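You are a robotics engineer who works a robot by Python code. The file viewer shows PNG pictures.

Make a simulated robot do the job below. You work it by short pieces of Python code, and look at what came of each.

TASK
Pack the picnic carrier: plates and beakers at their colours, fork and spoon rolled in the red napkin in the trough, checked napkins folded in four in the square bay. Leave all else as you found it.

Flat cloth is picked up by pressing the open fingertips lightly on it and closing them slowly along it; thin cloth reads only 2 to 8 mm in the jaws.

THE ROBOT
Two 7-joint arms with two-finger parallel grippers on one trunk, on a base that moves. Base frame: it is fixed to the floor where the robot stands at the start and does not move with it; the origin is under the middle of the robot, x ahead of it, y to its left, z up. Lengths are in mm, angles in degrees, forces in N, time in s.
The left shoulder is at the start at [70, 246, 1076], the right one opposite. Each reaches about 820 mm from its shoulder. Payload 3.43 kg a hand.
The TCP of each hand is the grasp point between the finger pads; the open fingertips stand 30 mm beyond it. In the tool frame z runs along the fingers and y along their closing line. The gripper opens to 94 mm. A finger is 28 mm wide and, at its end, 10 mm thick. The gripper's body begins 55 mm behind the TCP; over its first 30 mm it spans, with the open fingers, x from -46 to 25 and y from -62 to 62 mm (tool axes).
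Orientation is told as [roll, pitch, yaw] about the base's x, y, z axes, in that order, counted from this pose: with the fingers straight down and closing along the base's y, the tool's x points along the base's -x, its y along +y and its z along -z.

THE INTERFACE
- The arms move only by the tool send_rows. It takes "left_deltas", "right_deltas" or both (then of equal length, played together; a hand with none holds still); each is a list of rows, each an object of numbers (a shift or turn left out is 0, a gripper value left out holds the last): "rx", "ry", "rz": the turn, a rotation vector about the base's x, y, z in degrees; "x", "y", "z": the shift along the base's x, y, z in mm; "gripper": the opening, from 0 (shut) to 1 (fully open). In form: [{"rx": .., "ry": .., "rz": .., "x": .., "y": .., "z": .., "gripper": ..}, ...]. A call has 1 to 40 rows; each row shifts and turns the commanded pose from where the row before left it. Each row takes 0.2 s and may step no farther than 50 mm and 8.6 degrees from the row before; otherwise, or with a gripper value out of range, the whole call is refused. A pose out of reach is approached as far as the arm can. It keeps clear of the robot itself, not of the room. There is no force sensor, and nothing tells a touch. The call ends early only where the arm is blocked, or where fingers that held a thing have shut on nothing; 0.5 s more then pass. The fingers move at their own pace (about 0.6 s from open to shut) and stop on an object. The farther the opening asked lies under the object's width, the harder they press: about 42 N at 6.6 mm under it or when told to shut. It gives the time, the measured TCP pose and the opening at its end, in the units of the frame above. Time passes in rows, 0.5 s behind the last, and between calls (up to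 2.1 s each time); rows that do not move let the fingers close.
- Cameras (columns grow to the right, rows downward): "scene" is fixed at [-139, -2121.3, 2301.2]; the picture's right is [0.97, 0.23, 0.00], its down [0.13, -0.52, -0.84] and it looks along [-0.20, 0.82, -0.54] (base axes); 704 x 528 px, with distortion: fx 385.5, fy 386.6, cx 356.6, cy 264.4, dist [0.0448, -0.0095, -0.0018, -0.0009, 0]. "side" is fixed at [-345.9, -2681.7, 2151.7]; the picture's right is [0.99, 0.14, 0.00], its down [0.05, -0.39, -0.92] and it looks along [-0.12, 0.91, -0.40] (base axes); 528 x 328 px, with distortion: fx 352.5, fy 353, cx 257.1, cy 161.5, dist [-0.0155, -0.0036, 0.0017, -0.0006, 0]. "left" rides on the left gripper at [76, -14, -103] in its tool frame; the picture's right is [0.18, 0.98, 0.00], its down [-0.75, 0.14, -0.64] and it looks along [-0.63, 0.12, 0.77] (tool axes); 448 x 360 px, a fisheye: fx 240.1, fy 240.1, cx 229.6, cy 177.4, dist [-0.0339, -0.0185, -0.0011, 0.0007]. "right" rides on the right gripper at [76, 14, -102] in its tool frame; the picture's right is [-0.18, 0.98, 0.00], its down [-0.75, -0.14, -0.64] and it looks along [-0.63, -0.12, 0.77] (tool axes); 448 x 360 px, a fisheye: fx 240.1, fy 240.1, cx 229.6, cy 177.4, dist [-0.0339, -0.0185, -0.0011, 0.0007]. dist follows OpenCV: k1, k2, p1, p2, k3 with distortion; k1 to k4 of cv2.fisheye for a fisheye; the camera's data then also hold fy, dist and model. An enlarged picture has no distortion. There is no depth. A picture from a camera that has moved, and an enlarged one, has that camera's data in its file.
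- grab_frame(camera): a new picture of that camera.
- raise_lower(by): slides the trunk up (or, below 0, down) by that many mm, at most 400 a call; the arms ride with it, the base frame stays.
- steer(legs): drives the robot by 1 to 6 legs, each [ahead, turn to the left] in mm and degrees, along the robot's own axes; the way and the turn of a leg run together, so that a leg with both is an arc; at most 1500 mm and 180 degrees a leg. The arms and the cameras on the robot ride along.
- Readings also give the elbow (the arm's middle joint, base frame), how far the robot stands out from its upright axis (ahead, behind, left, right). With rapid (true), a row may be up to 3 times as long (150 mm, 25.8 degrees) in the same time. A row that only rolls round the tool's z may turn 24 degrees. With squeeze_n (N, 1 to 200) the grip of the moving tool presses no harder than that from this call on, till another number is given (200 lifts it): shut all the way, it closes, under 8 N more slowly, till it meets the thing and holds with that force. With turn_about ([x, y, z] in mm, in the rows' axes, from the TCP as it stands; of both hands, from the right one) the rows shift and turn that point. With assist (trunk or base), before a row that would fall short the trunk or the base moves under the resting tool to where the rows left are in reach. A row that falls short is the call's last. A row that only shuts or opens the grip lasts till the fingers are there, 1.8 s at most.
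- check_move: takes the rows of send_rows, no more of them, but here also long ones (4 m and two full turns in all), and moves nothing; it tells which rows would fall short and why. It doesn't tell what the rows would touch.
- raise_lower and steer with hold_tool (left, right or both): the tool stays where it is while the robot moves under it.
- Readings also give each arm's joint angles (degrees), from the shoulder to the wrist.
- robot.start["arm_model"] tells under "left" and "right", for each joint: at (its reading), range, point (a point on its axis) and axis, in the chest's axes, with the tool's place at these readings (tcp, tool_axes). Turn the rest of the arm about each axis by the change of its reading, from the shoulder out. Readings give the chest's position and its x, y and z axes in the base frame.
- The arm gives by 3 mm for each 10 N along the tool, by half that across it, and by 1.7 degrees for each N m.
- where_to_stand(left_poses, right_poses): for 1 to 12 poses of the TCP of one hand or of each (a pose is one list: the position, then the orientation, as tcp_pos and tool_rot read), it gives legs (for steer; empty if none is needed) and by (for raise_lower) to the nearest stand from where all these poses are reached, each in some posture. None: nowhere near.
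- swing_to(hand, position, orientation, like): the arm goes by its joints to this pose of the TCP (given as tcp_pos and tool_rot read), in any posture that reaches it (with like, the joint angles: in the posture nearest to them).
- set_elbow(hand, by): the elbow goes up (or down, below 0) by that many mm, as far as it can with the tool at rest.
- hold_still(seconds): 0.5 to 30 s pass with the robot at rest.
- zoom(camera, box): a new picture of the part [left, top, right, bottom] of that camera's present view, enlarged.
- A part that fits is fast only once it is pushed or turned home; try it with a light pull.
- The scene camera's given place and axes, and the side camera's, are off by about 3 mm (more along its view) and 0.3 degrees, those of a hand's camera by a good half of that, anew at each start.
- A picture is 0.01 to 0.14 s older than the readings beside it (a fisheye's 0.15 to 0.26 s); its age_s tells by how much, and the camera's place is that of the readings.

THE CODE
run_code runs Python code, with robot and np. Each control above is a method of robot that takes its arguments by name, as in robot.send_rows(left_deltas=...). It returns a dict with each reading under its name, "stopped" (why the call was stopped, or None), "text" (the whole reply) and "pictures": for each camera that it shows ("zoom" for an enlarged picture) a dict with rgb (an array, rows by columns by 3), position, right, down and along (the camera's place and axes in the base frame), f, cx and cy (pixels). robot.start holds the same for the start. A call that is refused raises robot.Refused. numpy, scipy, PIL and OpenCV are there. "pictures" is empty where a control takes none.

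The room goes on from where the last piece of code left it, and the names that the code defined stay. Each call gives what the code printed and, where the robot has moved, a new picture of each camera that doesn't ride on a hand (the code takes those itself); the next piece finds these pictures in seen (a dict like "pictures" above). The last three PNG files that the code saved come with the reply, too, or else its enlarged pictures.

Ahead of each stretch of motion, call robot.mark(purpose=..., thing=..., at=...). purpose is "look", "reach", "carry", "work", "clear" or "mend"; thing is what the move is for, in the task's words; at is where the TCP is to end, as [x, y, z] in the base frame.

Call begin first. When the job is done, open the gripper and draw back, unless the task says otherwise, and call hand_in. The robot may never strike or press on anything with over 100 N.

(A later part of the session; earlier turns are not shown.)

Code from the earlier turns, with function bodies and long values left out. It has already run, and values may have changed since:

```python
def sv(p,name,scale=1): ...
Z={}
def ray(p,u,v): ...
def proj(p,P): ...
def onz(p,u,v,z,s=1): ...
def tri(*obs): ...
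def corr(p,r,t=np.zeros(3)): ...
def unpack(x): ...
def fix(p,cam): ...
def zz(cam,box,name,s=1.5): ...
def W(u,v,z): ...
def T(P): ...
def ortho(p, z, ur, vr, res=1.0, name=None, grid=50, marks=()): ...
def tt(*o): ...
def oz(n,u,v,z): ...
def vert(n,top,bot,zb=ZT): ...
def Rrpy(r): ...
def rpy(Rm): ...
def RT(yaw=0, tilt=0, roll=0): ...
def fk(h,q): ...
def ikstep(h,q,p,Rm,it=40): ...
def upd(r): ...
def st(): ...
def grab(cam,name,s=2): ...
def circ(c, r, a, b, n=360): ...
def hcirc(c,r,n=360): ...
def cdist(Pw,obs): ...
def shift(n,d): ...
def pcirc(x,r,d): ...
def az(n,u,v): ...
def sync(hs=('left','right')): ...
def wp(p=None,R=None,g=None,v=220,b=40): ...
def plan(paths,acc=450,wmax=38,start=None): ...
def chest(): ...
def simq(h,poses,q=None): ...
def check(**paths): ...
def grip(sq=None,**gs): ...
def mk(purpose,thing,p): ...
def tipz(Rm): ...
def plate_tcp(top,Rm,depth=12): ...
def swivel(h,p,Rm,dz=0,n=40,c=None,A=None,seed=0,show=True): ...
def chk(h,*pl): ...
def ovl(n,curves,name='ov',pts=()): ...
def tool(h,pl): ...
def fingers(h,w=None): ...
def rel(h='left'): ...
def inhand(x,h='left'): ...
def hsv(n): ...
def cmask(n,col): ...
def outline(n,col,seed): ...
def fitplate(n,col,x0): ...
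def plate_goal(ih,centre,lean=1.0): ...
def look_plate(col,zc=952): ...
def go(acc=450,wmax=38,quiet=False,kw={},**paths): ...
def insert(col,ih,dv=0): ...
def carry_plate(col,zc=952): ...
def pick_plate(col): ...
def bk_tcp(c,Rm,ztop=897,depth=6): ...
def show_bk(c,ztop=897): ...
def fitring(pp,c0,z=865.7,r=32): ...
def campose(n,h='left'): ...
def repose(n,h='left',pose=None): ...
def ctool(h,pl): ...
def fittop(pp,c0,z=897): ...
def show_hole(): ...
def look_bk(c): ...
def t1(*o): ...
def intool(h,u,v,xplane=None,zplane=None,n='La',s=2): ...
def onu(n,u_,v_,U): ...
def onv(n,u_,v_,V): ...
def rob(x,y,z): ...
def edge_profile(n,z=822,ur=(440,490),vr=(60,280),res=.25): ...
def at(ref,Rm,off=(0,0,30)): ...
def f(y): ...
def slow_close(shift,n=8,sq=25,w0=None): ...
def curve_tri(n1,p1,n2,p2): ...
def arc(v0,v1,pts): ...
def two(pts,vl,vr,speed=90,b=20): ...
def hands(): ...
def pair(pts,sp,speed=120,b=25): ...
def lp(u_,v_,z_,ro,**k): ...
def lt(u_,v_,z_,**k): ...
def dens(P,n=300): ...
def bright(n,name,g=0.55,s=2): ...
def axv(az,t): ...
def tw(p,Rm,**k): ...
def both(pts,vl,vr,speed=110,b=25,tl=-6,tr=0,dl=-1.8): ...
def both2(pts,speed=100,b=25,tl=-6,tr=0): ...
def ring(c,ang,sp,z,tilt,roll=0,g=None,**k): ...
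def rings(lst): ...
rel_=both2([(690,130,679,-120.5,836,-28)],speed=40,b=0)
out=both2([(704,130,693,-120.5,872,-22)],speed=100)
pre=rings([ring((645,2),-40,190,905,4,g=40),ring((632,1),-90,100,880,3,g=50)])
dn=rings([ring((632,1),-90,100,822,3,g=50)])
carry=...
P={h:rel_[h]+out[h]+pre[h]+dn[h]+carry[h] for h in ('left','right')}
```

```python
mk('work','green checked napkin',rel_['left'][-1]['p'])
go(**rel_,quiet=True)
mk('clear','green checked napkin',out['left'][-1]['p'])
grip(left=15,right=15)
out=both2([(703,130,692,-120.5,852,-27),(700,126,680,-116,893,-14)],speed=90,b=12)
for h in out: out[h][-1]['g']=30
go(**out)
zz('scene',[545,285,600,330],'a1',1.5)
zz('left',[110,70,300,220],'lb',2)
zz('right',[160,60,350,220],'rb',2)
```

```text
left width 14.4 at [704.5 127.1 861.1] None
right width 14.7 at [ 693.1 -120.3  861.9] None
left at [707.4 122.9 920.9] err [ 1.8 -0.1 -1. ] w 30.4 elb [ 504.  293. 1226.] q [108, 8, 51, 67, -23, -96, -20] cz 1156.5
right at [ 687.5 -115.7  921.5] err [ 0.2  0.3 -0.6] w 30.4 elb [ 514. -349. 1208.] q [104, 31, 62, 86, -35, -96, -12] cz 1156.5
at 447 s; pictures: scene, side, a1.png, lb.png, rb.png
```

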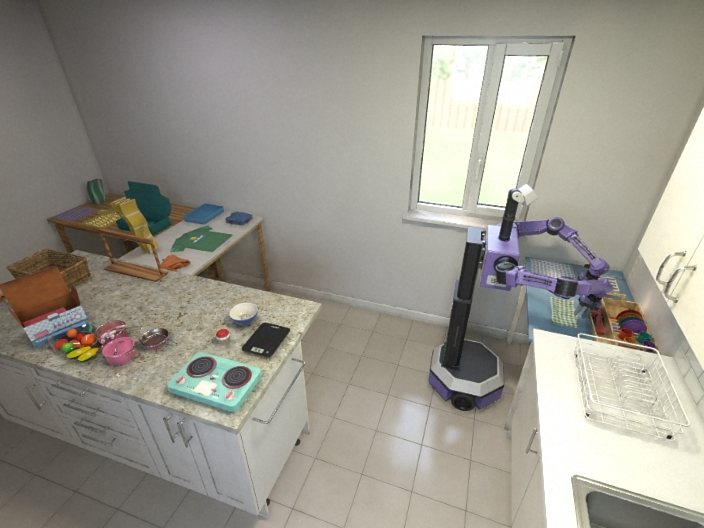

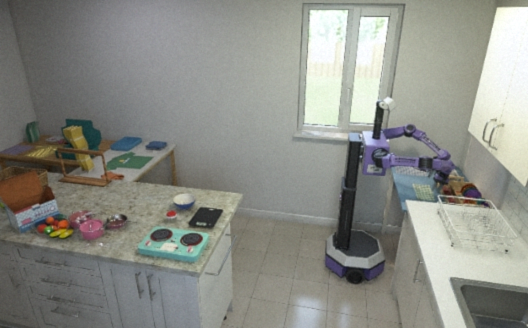

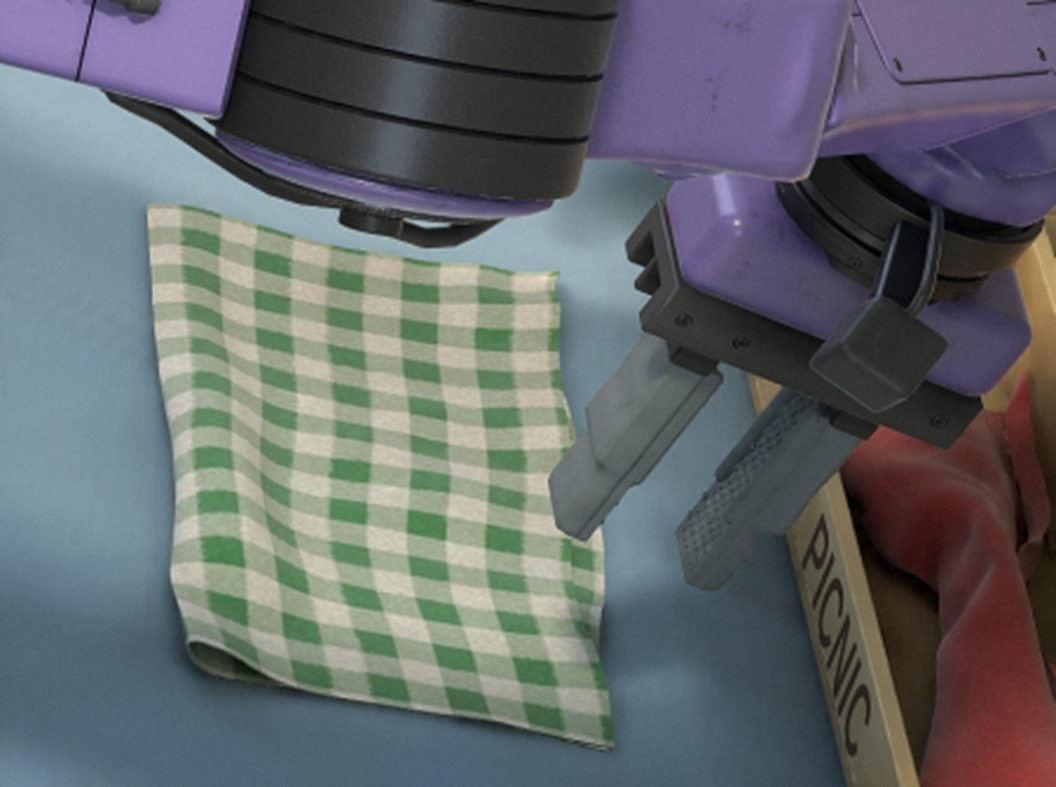

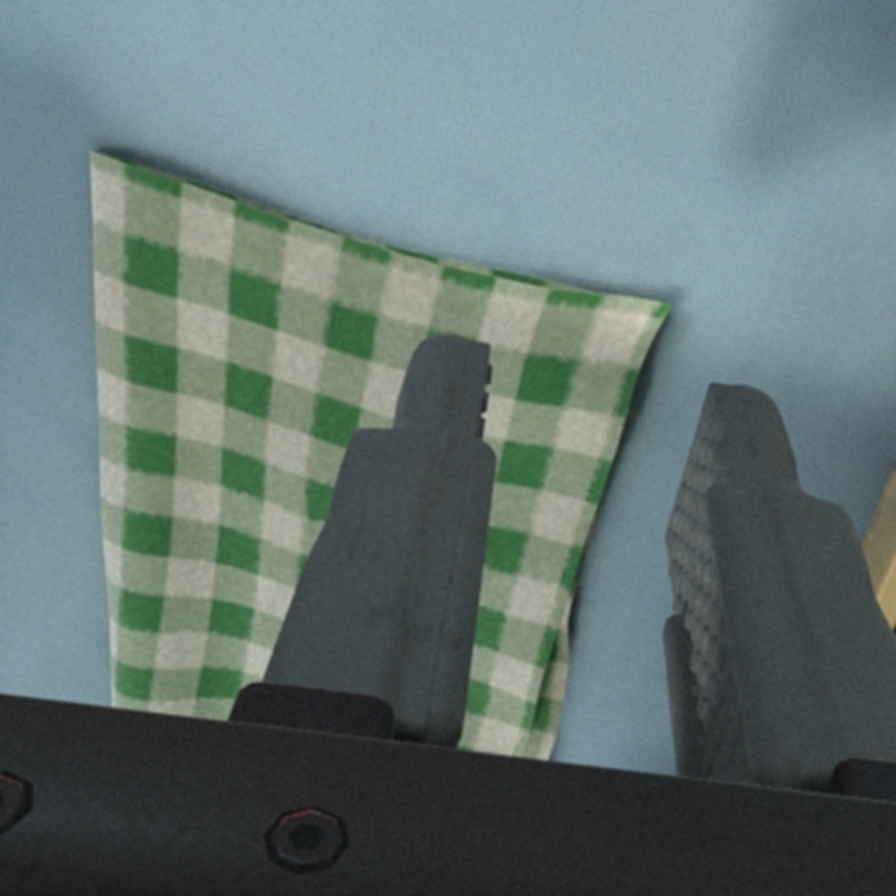

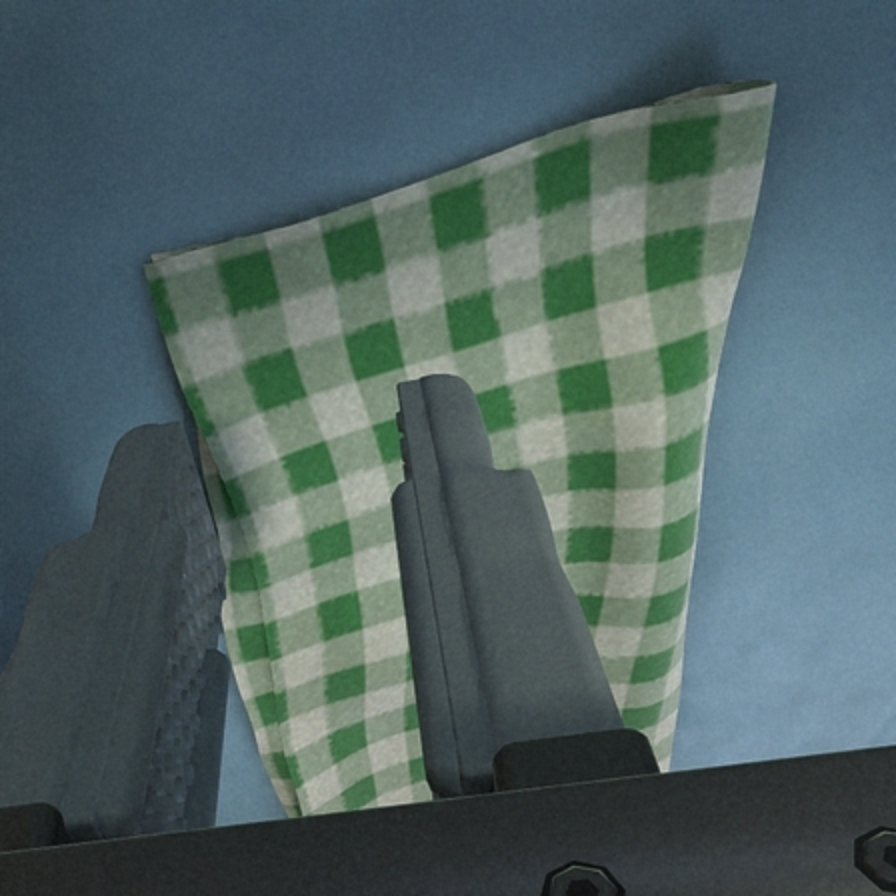

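```python
print('A2',tt(('a1',556,271),('lb',670,304)),'A1',tt(('a1',614,744),('rb',146,266)))
print('tubeL',tt(('a1',148,207),('lb',91,151)),'tubeR',tt(('a1',188,650),('rb',776,83)))
print('mid open bottom',oz('a1',590,500,822),'top',oz('a1',562,470,826))
print('tube mid',oz('a1',171,430,831),oz('a1',171,430,826), oz('rb',690,600,831),oz('lb',112,600,829))
ortho(Z['a1'],823,(530,730),(-170,170),0.4,'o1',50)
ortho(Z['rb'],823,(530,730),(-170,170),0.4,'o2',50)
ortho(Z['lb'],823,(530,730),(-170,170),0.4,'o3',50)
```

```text
A2 (array([702., 137., 825.]), [2.4, 2.4]) A1 (array([ 692., -133.,  826.]), [3.3, 3.3])
tubeL (array([568., 134., 822.]), [1.0, 1.0]) tubeR (array([ 561., -138.,  832.]), [0.8, 0.8])
mid open bottom [697.7   6.3 822. ] top [688.9  14.9 826. ]
tube mid [563.7 -13.  831. ] [565.3  -5.8 826. ] [570.2  -5.3 831. ] [571.6  16.1 829. ]
at 447 s; pictures: o1.png, o2.png, o3.png
```

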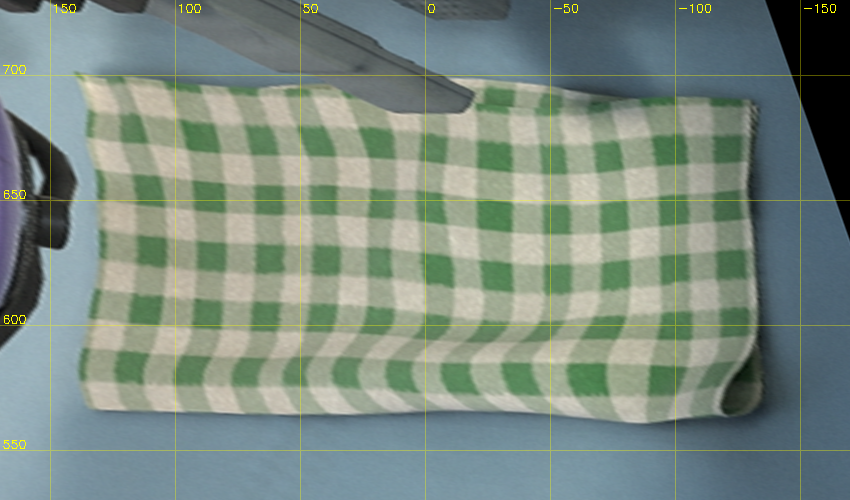

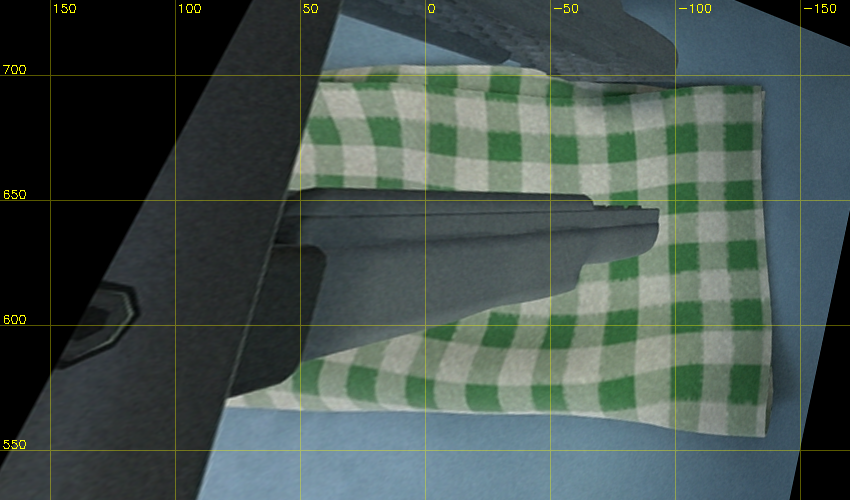

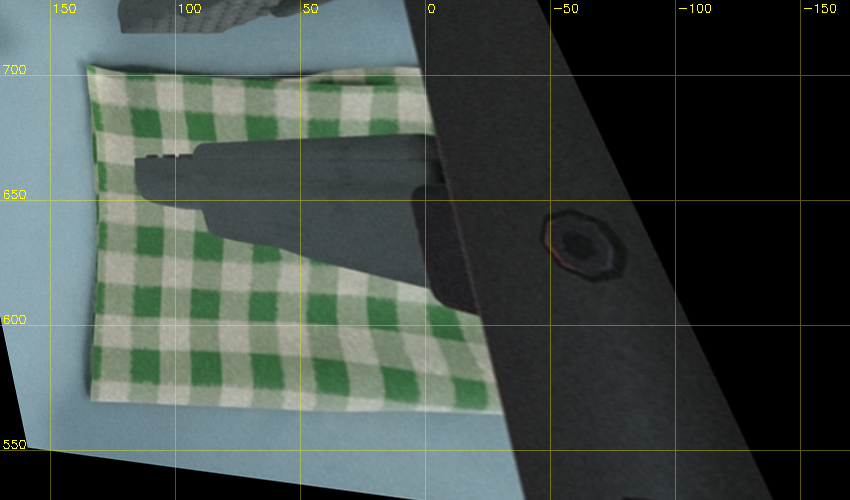

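```python
pre=rings([ring((650,2),-42,180,900,4,g=42,v=160),ring((632,-1),-90,100,872,3,g=50,v=140,b=15),ring((632,-1),-90,100,840,3,g=50,v=70)])
mk('reach','green checked napkin',pre['left'][-1]['p'])
go(**pre)
zz('scene',[540,285,600,330],'a1',1.5)
zz('left',[110,60,350,220],'lb',2)
zz('right',[110,60,350,220],'rb',2)
```

```text
left at [683.9  -1.4 868.9] err [ 1.8 -0.4 -1.1] w 50.6 elb [ 514.  263. 1162.] q [93, 3, 68, 70, -51, -86, -94] cz 1156.2
right at [580.5  -0.7 869.4] err [ 0.1  0.3 -0.6] w 49.3 elb [ 516. -249. 1278.] q [119, 10, 46, 110, -59, -55, 101] cz 1156.2
at 451 s; pictures: scene, side, a1.png, lb.png, rb.png
```

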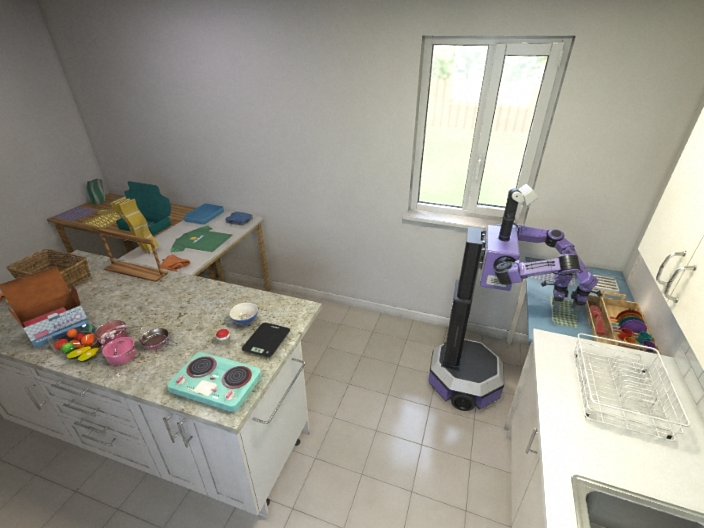

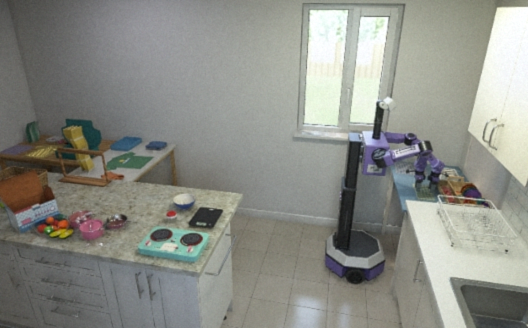

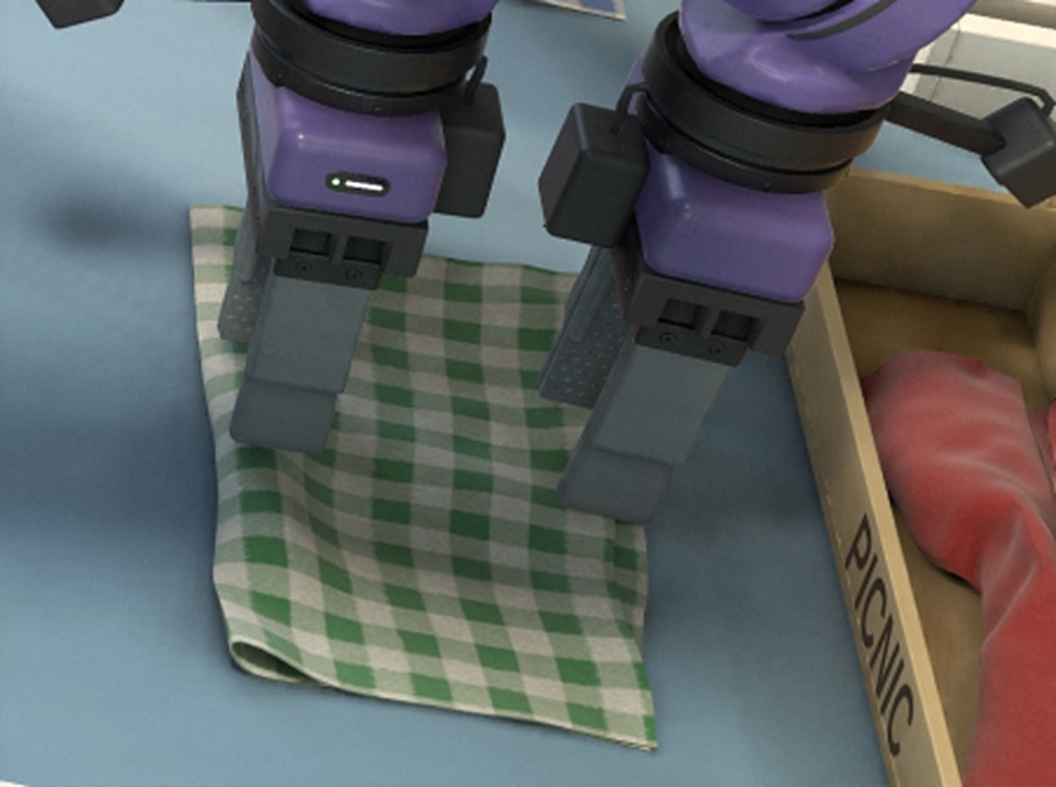

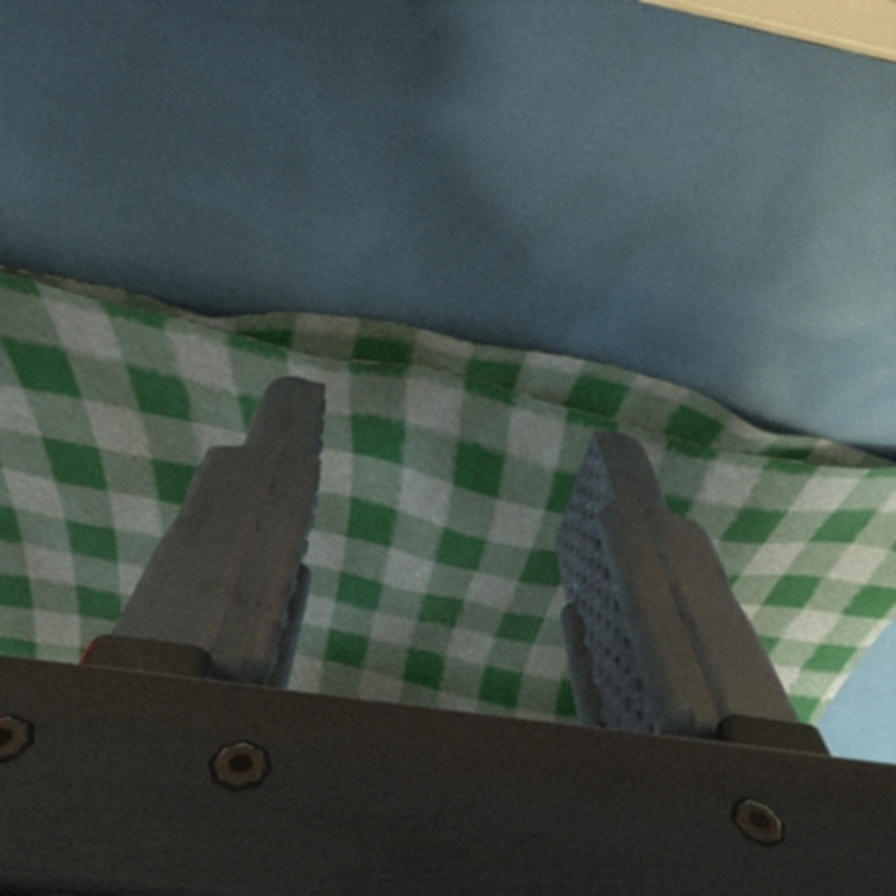

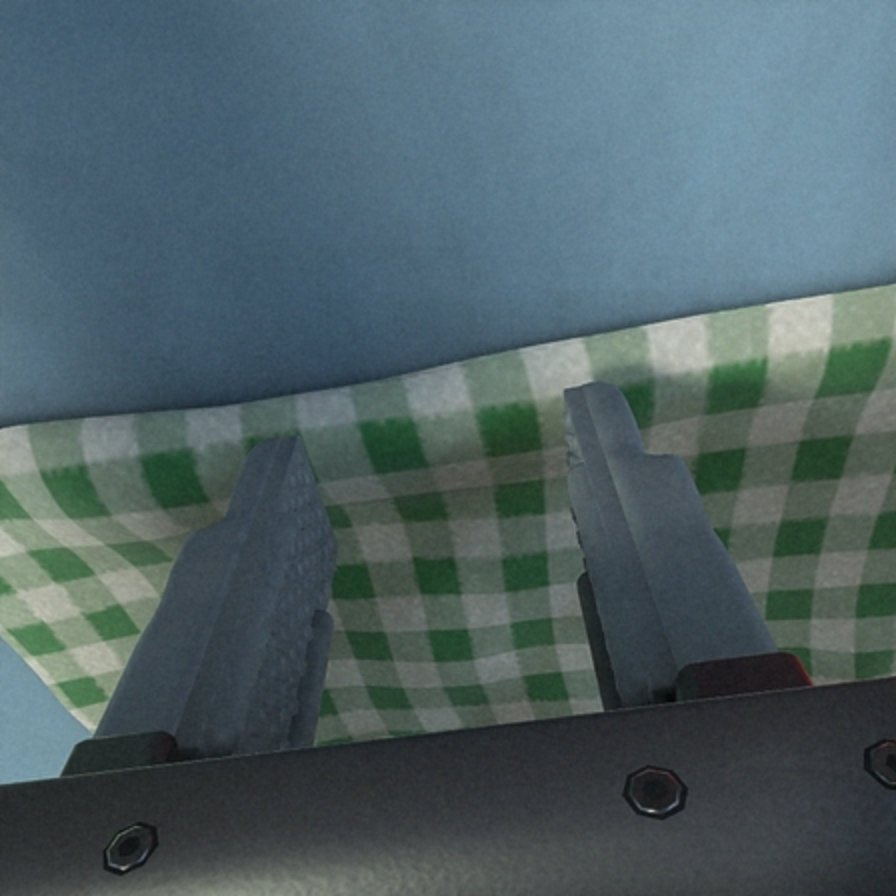

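```python
mks=[(632+s*50+du,-1+dv) for s in (1,-1) for du in (-12,12) for dv in (-30,30)]
ortho(Z['lb'],823,(620,740),(-110,110),0.25,'o1',10,marks=mks)
ortho(Z['rb'],830,(530,650),(-110,110),0.25,'o2',10,marks=mks)
```

```text
at 451 s; pictures: o1.png, o2.png
```

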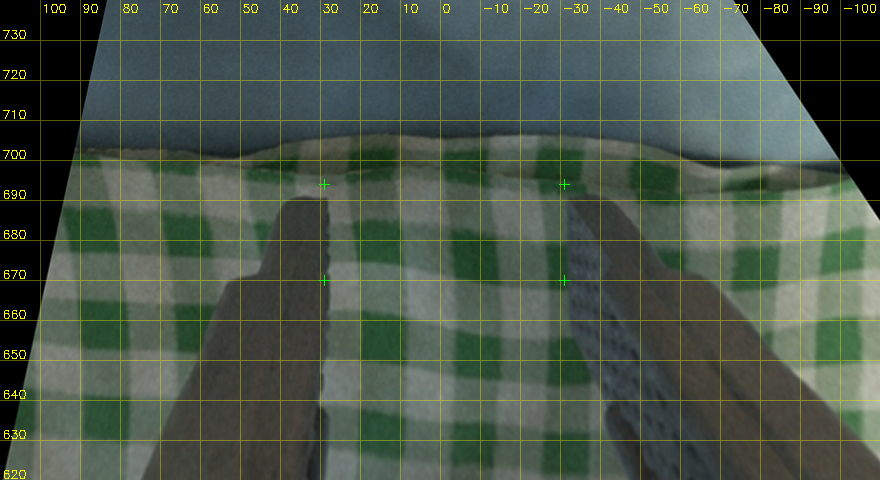

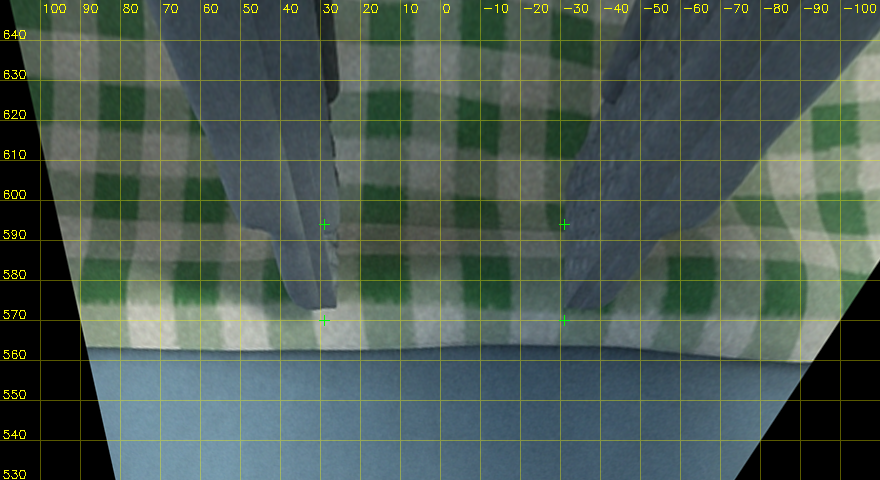

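```python
dn=rings([ring((630,-1),-90,100,827,3,g=50,v=45,b=3),ring((630,-1),-90,100,819.0,3,g=50,v=20)])
dn['left'][-1]['p'][2]+=0.3
mk('reach','green checked napkin',dn['left'][-1]['p'])
go(**dn)
mk('work','green checked napkin',dn['left'][-1]['p'])
slow_close(dict(left=(0,0,0),right=(0,0,0)),n=16,sq=35)
zz('scene',[540,285,600,330],'a1',1.5)
zz('left',[110,60,350,220],'lb',2)
zz('right',[110,60,350,220],'rb',2)
```

```text
left at [681.9  -1.5 852.1] err [ 1.8 -0.5  2.8] w 49.3 elb [ 515.  260. 1154.] q [92, 3, 67, 69, -53, -84, -95] cz 1156.8
right at [578.3  -0.9 851.8] err [-0.1  0.1  2.8] w 49.3 elb [ 520. -245. 1266.] q [116, 9, 45, 109, -62, -54, 102] cz 1156.8
left width 2.2 at [681.2  -1.3 852.3] None
right width 2.6 at [577.5  -0.1 851.8] None
at 457 s; pictures: scene, side, a1.png, lb.png, rb.png
```

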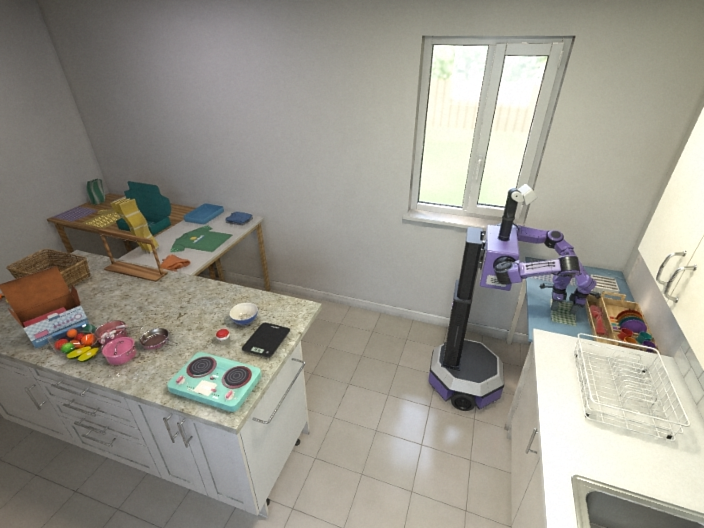

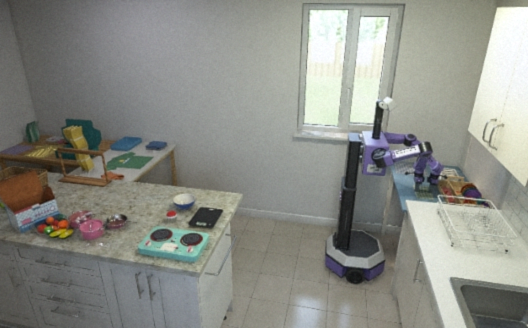

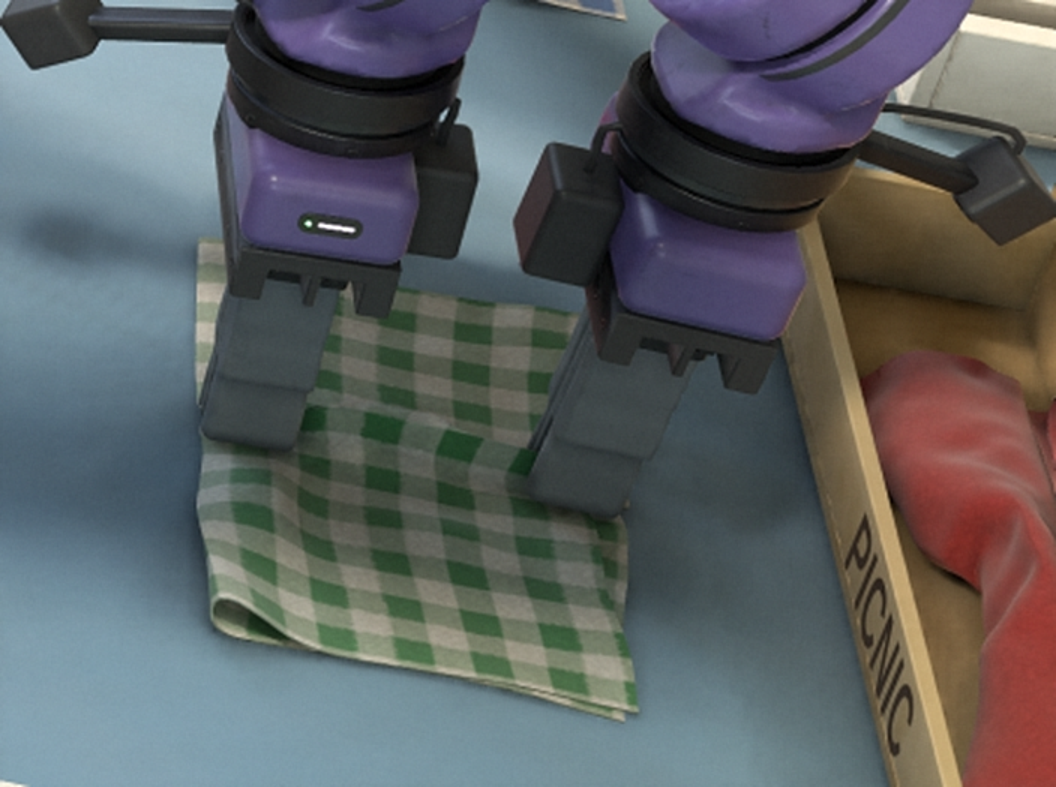

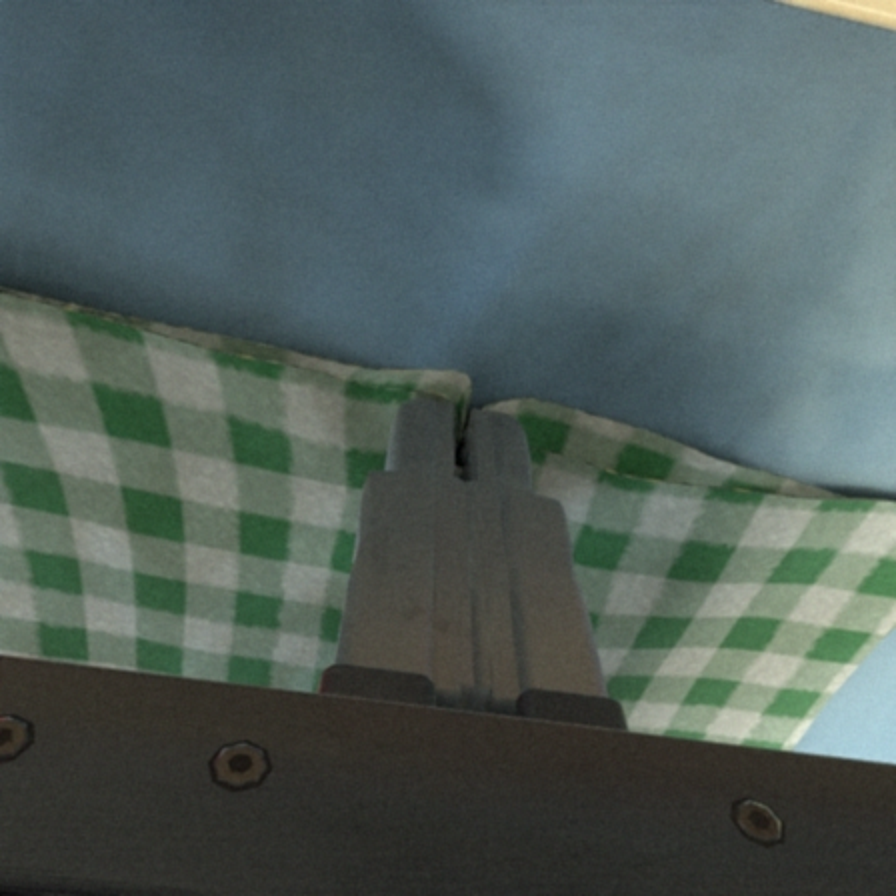

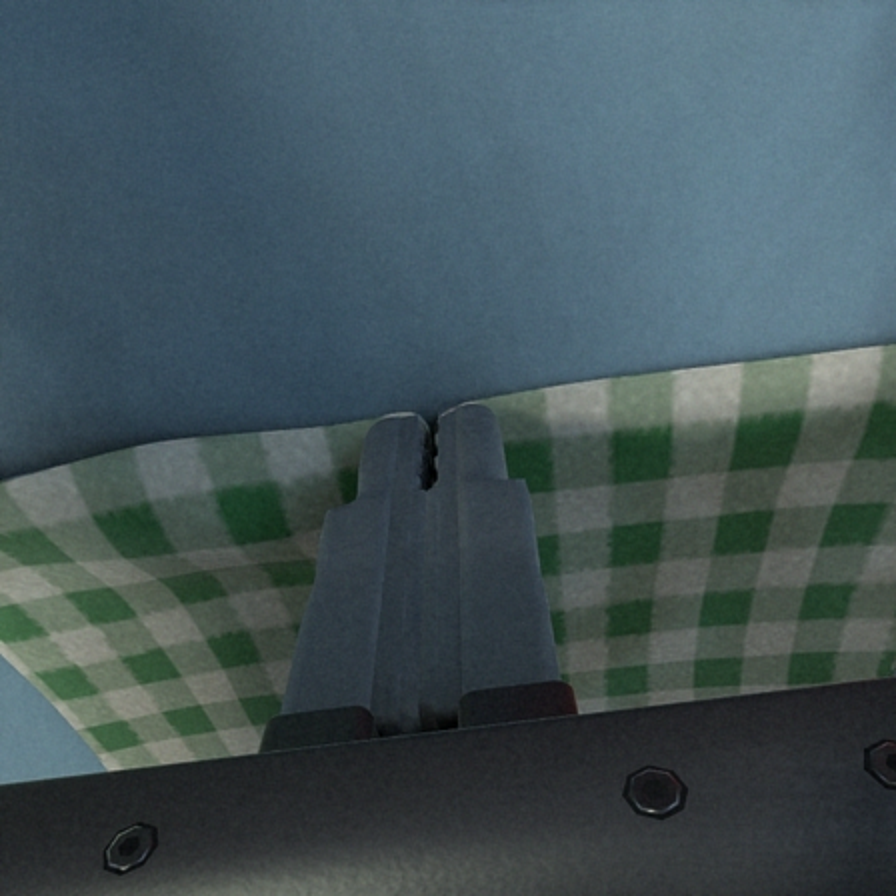

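```python
up=rings([ring((630,-1),-90,100,845,3,v=45,b=8),ring((630,-1),-90,101,962,4,v=90)])
mk('work','green checked napkin',up['left'][-1]['p'])
go(**up)
zz('scene',[545,280,600,325],'a1',1.5)
zz('left',[150,20,310,180],'lb',2)
zz('right',[150,20,310,180],'rb',2)
```

```text
left at [682.5  -0.8 991.2] err [ 1.4  0.2 -0.7] w 2.2 elb [ 506.  272. 1226.] q [105, 6, 73, 73, -36, -99, -90] cz 1157.0
right at [577.7  -0.7 990.8] err [ 0.3  0.3 -1.1] w 2.6 elb [ 476. -285. 1335.] q [132, 17, 54, 114, -42, -69, 99] cz 1157.0
at 462 s; pictures: scene, side, a1.png, lb.png, rb.png
```

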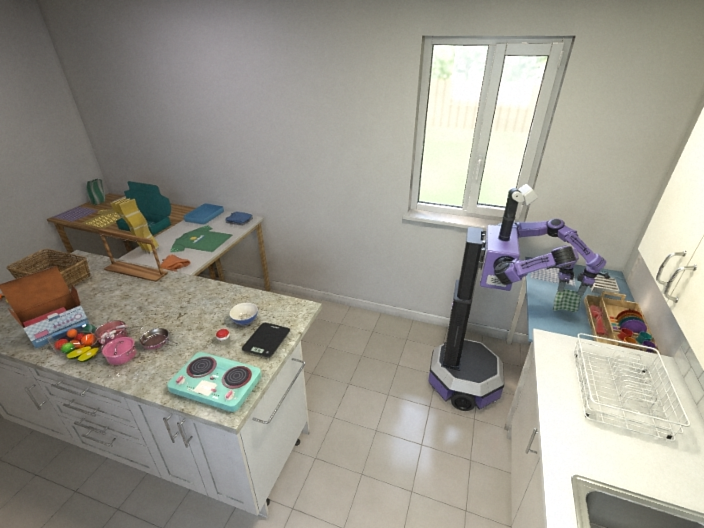

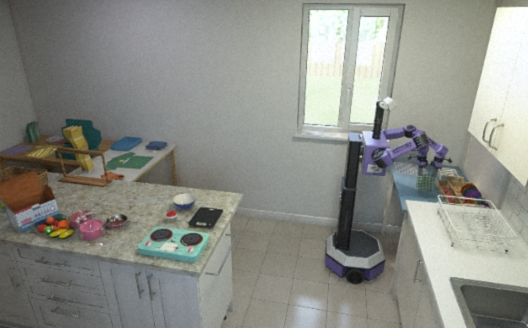

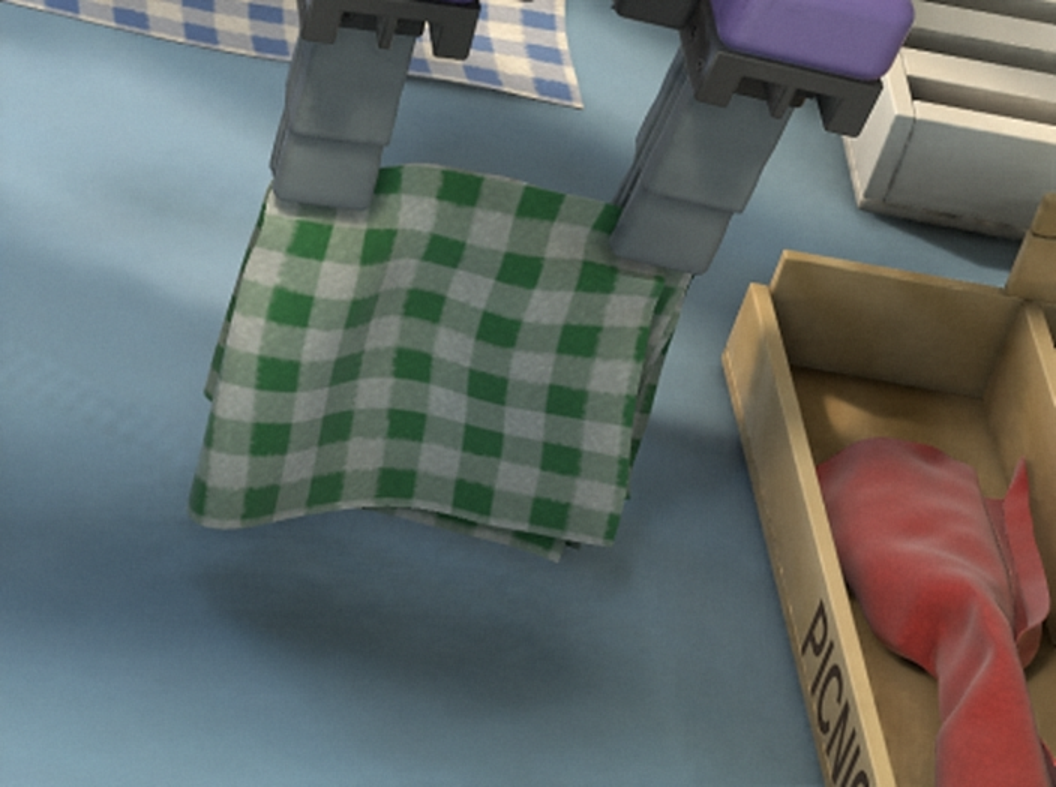

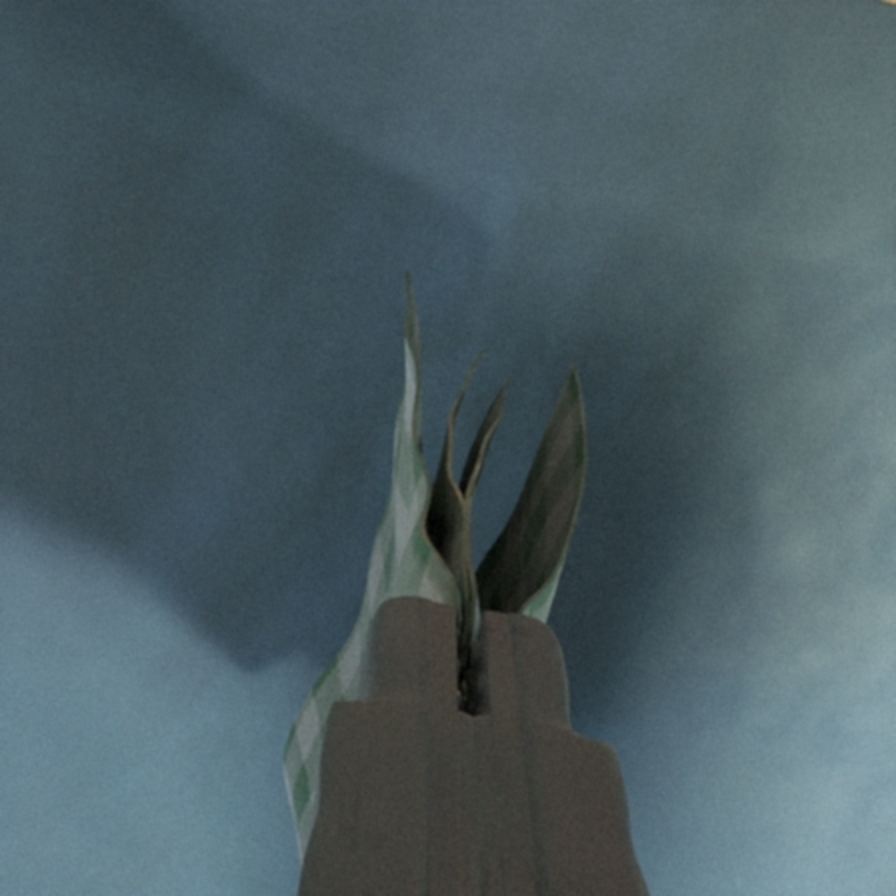

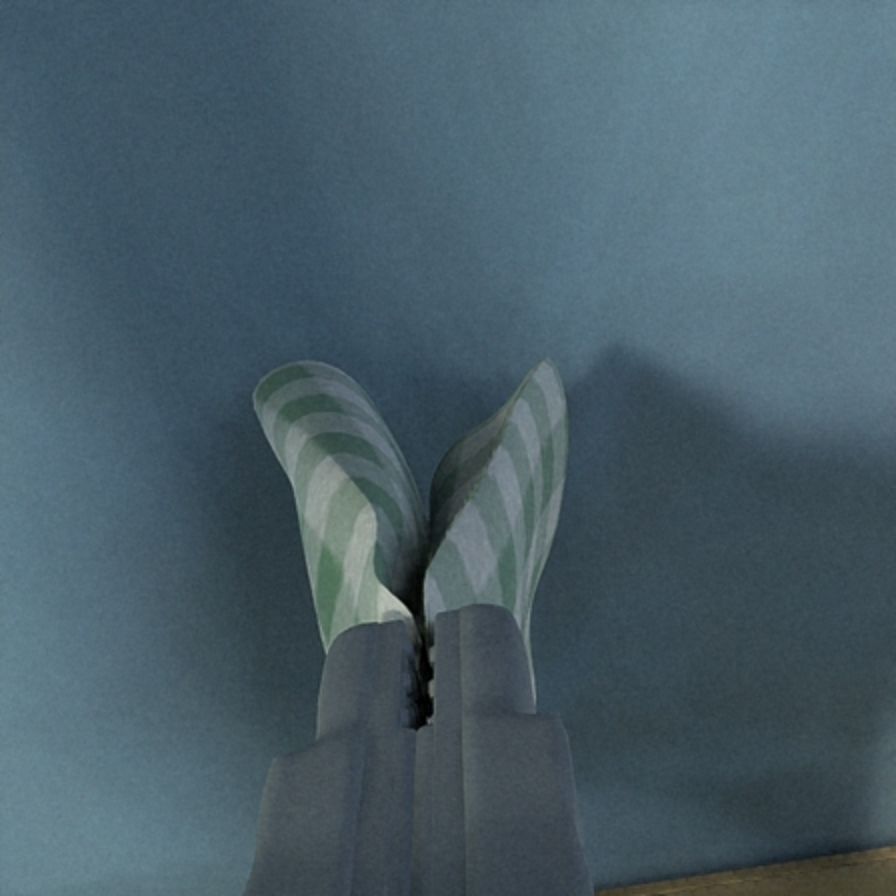

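```python
carry=rings([ring((672,25),-52,101,1003,4,6,v=130,b=30),ring((770,62),-8,101,1016,4,26,v=130,b=30),ring((870,70),0,101,1012,4,48,v=120,b=30),ring((950,70),0,101,992,4,62,v=80)])
check(**carry)
mk('carry','green checked napkin',carry['left'][-1]['p'])
go(**carry,wmax=30)
zz('scene',[590,265,660,330],'a1',1.5)
zz('left',[110,0,350,220],'lb',2)
zz('right',[110,0,350,220],'rb',2)
```

```text
left rows 22 qmin [ 106.    7.   46.   69. -124.  -99.  -88.] qmax [124.  25.  73.  92. -35. -38.  21.] err 0.1 elbow v 278.0 370.0 z 1229.0
right rows 22 qmin [ 101.    6.   55.   62. -121.  -87.   14.] qmax [132.  20.  68. 113. -41. -54.  96.] err 0.1 elbow v -296.0 -224.0 z 1196.0
every row is in reach
left at [ 923.5  121.4 1005.4] err [ 1.5 -0.  -0.6] w 2.2 elb [ 502.  304. 1227.] q [108, 10, 48, 68, -124, -38, 20] cz 1156.3
right at [ 922.9   18.3 1005.3] err [-0.6 -0.3 -0.7] w 2.6 elb [ 539. -222. 1200.] q [102, 6, 58, 62, -120, -53, 21] cz 1156.3
at 468 s; pictures: scene, side, a1.png, lb.png, rb.png
```

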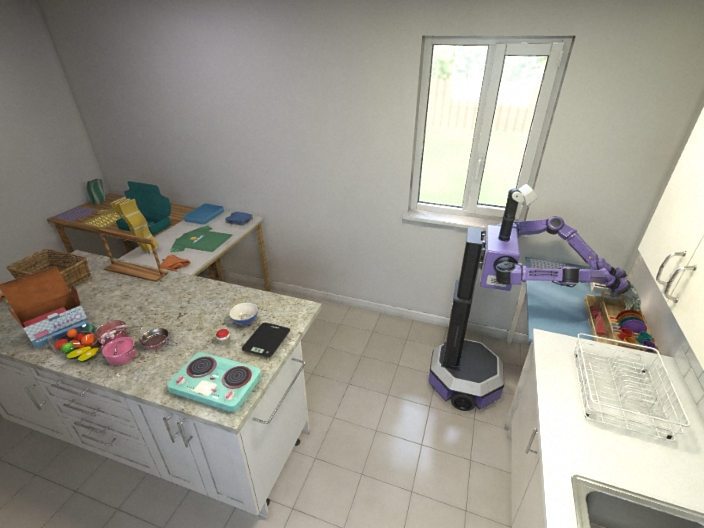

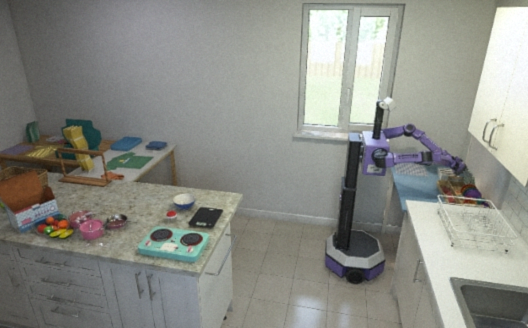

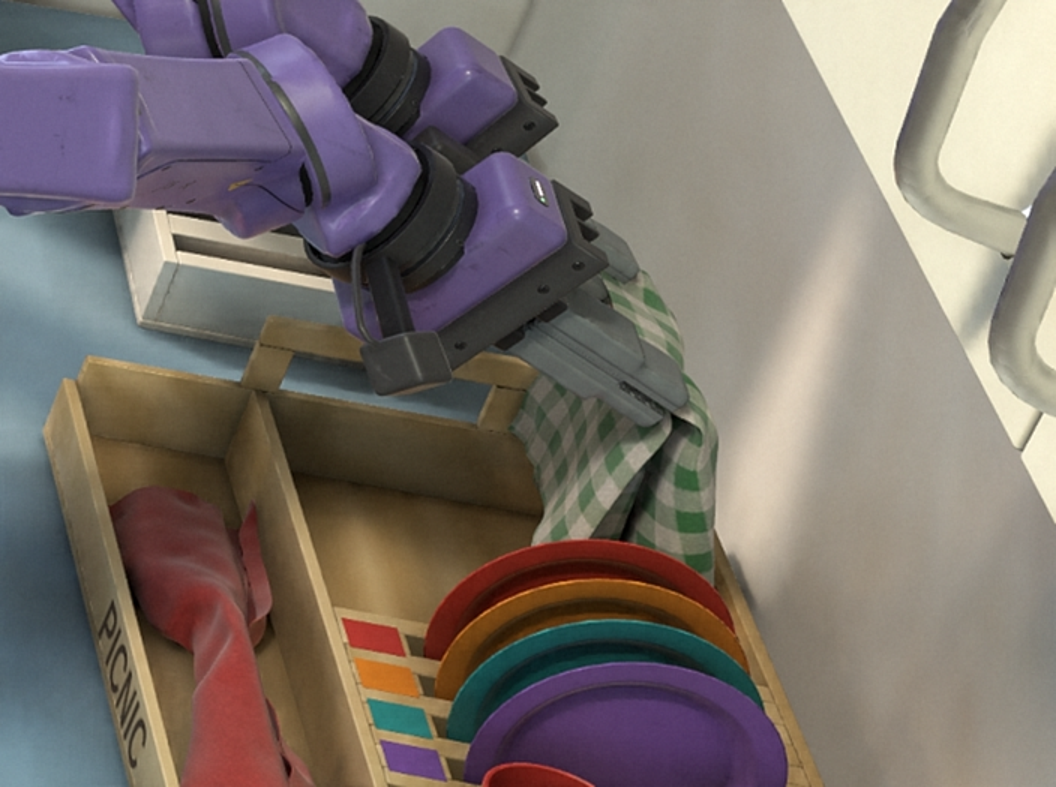

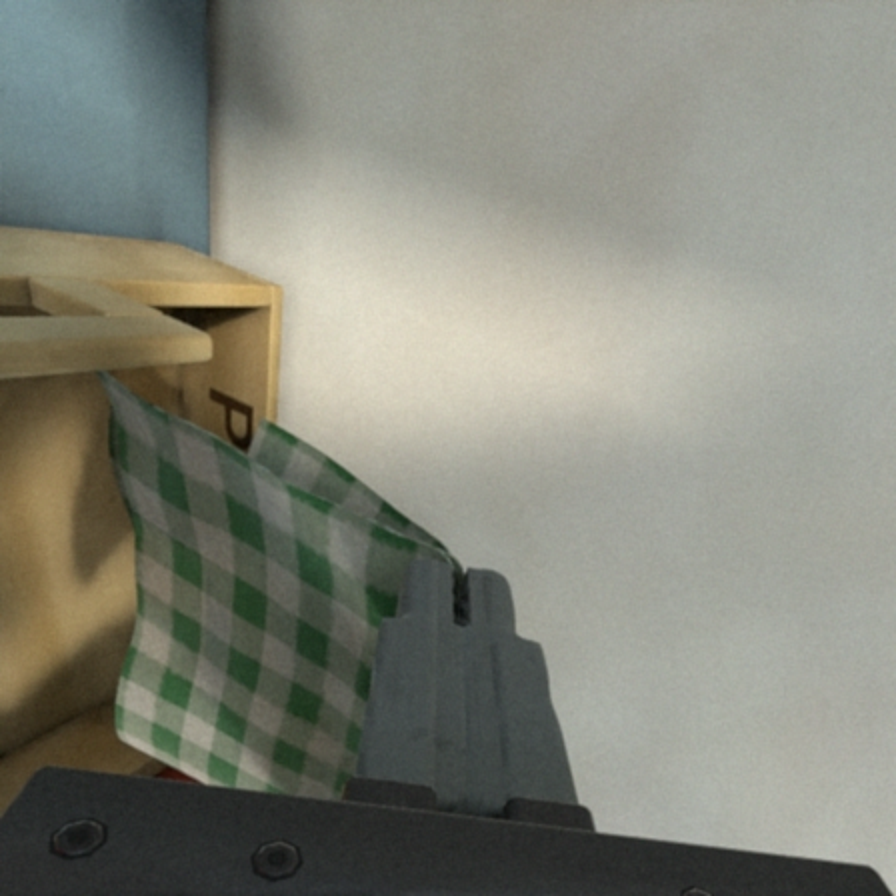

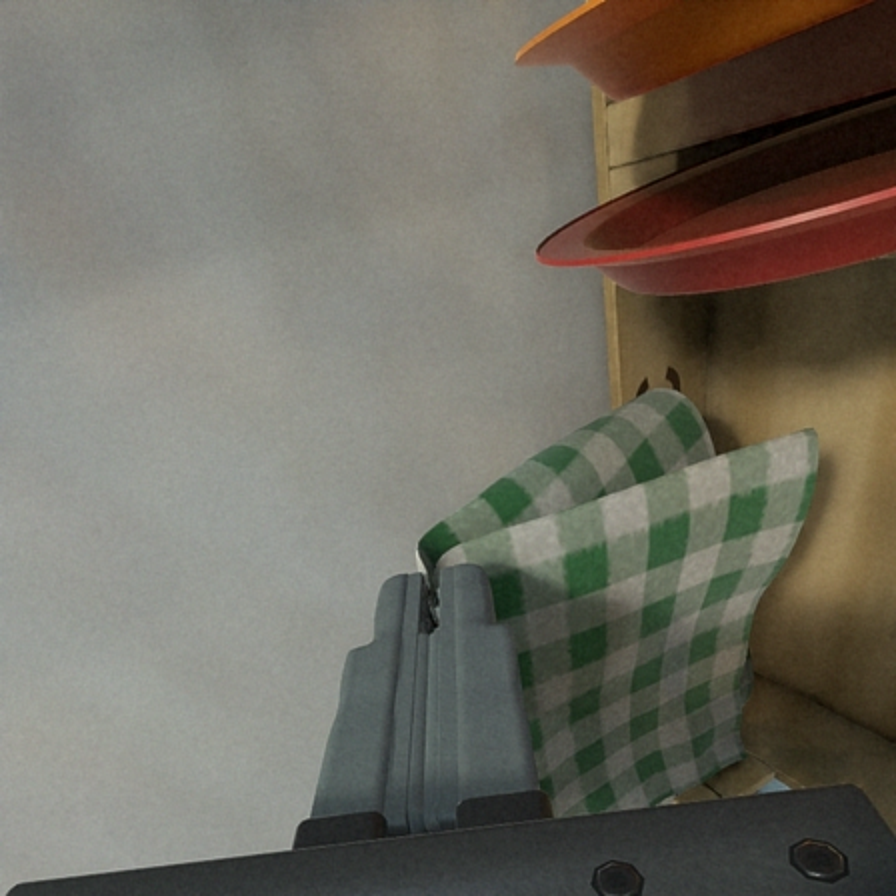

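```python
print('near tube corner',tt(('rb',812,429),('lb',118,735)))
print('near open corner',tt(('rb',745,757),('lb',102,372)), tt(('a1',512,431),('lb',102,372)),tt(('a1',512,431),('rb',745,757)))
print('far open corner?',[onv('lb',264,420,v) for v in (125,135)])
print('far tube',[onv('rb',668,389,v) for v in (0,10,20)])
print('far silhouette',[onv('a1',714,560,v) for v in (10,30)],[onv('a1',718,440,v) for v in (10,30)])
print('back wall inner top',oz('lb',270,305,875),oz('rb',621,400,875), 'left wall inner',oz('lb',200,306,875),'handle end',oz('lb',211,358,916))
zz('side',[440,160,480,200],'a2',2)
```

```text
near tube corner (array([938.,  12., 877.]), [1.3, 1.3])
near open corner (array([945., 145., 881.]), [0.4, 0.4]) (array([945., 145., 882.]), [0.0, 0.0]) (array([945., 146., 881.]), [0.4, 0.4])
far open corner? [array([1008.3,  125. ,  881.1]), array([984.7, 135. , 901.2])]
far tube [array([976.1,   0. , 893. ]), array([1001.2,   10. ,  869.1]), array([1026.4,   20. ,  845.2])]
far silhouette [array([990.3,  10. , 916.7]), array([998.8,  30. , 903.8])] [array([970.4,  10. , 980.8]), array([978.8,  30. , 968.5])]
back wall inner top [1016.   158.8  875. ] [1018.9   13.3  875. ] left wall inner [985.3 158.2 875. ] handle end [947.9 158.8 916. ]
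at 468 s; pictures: a2.png
```

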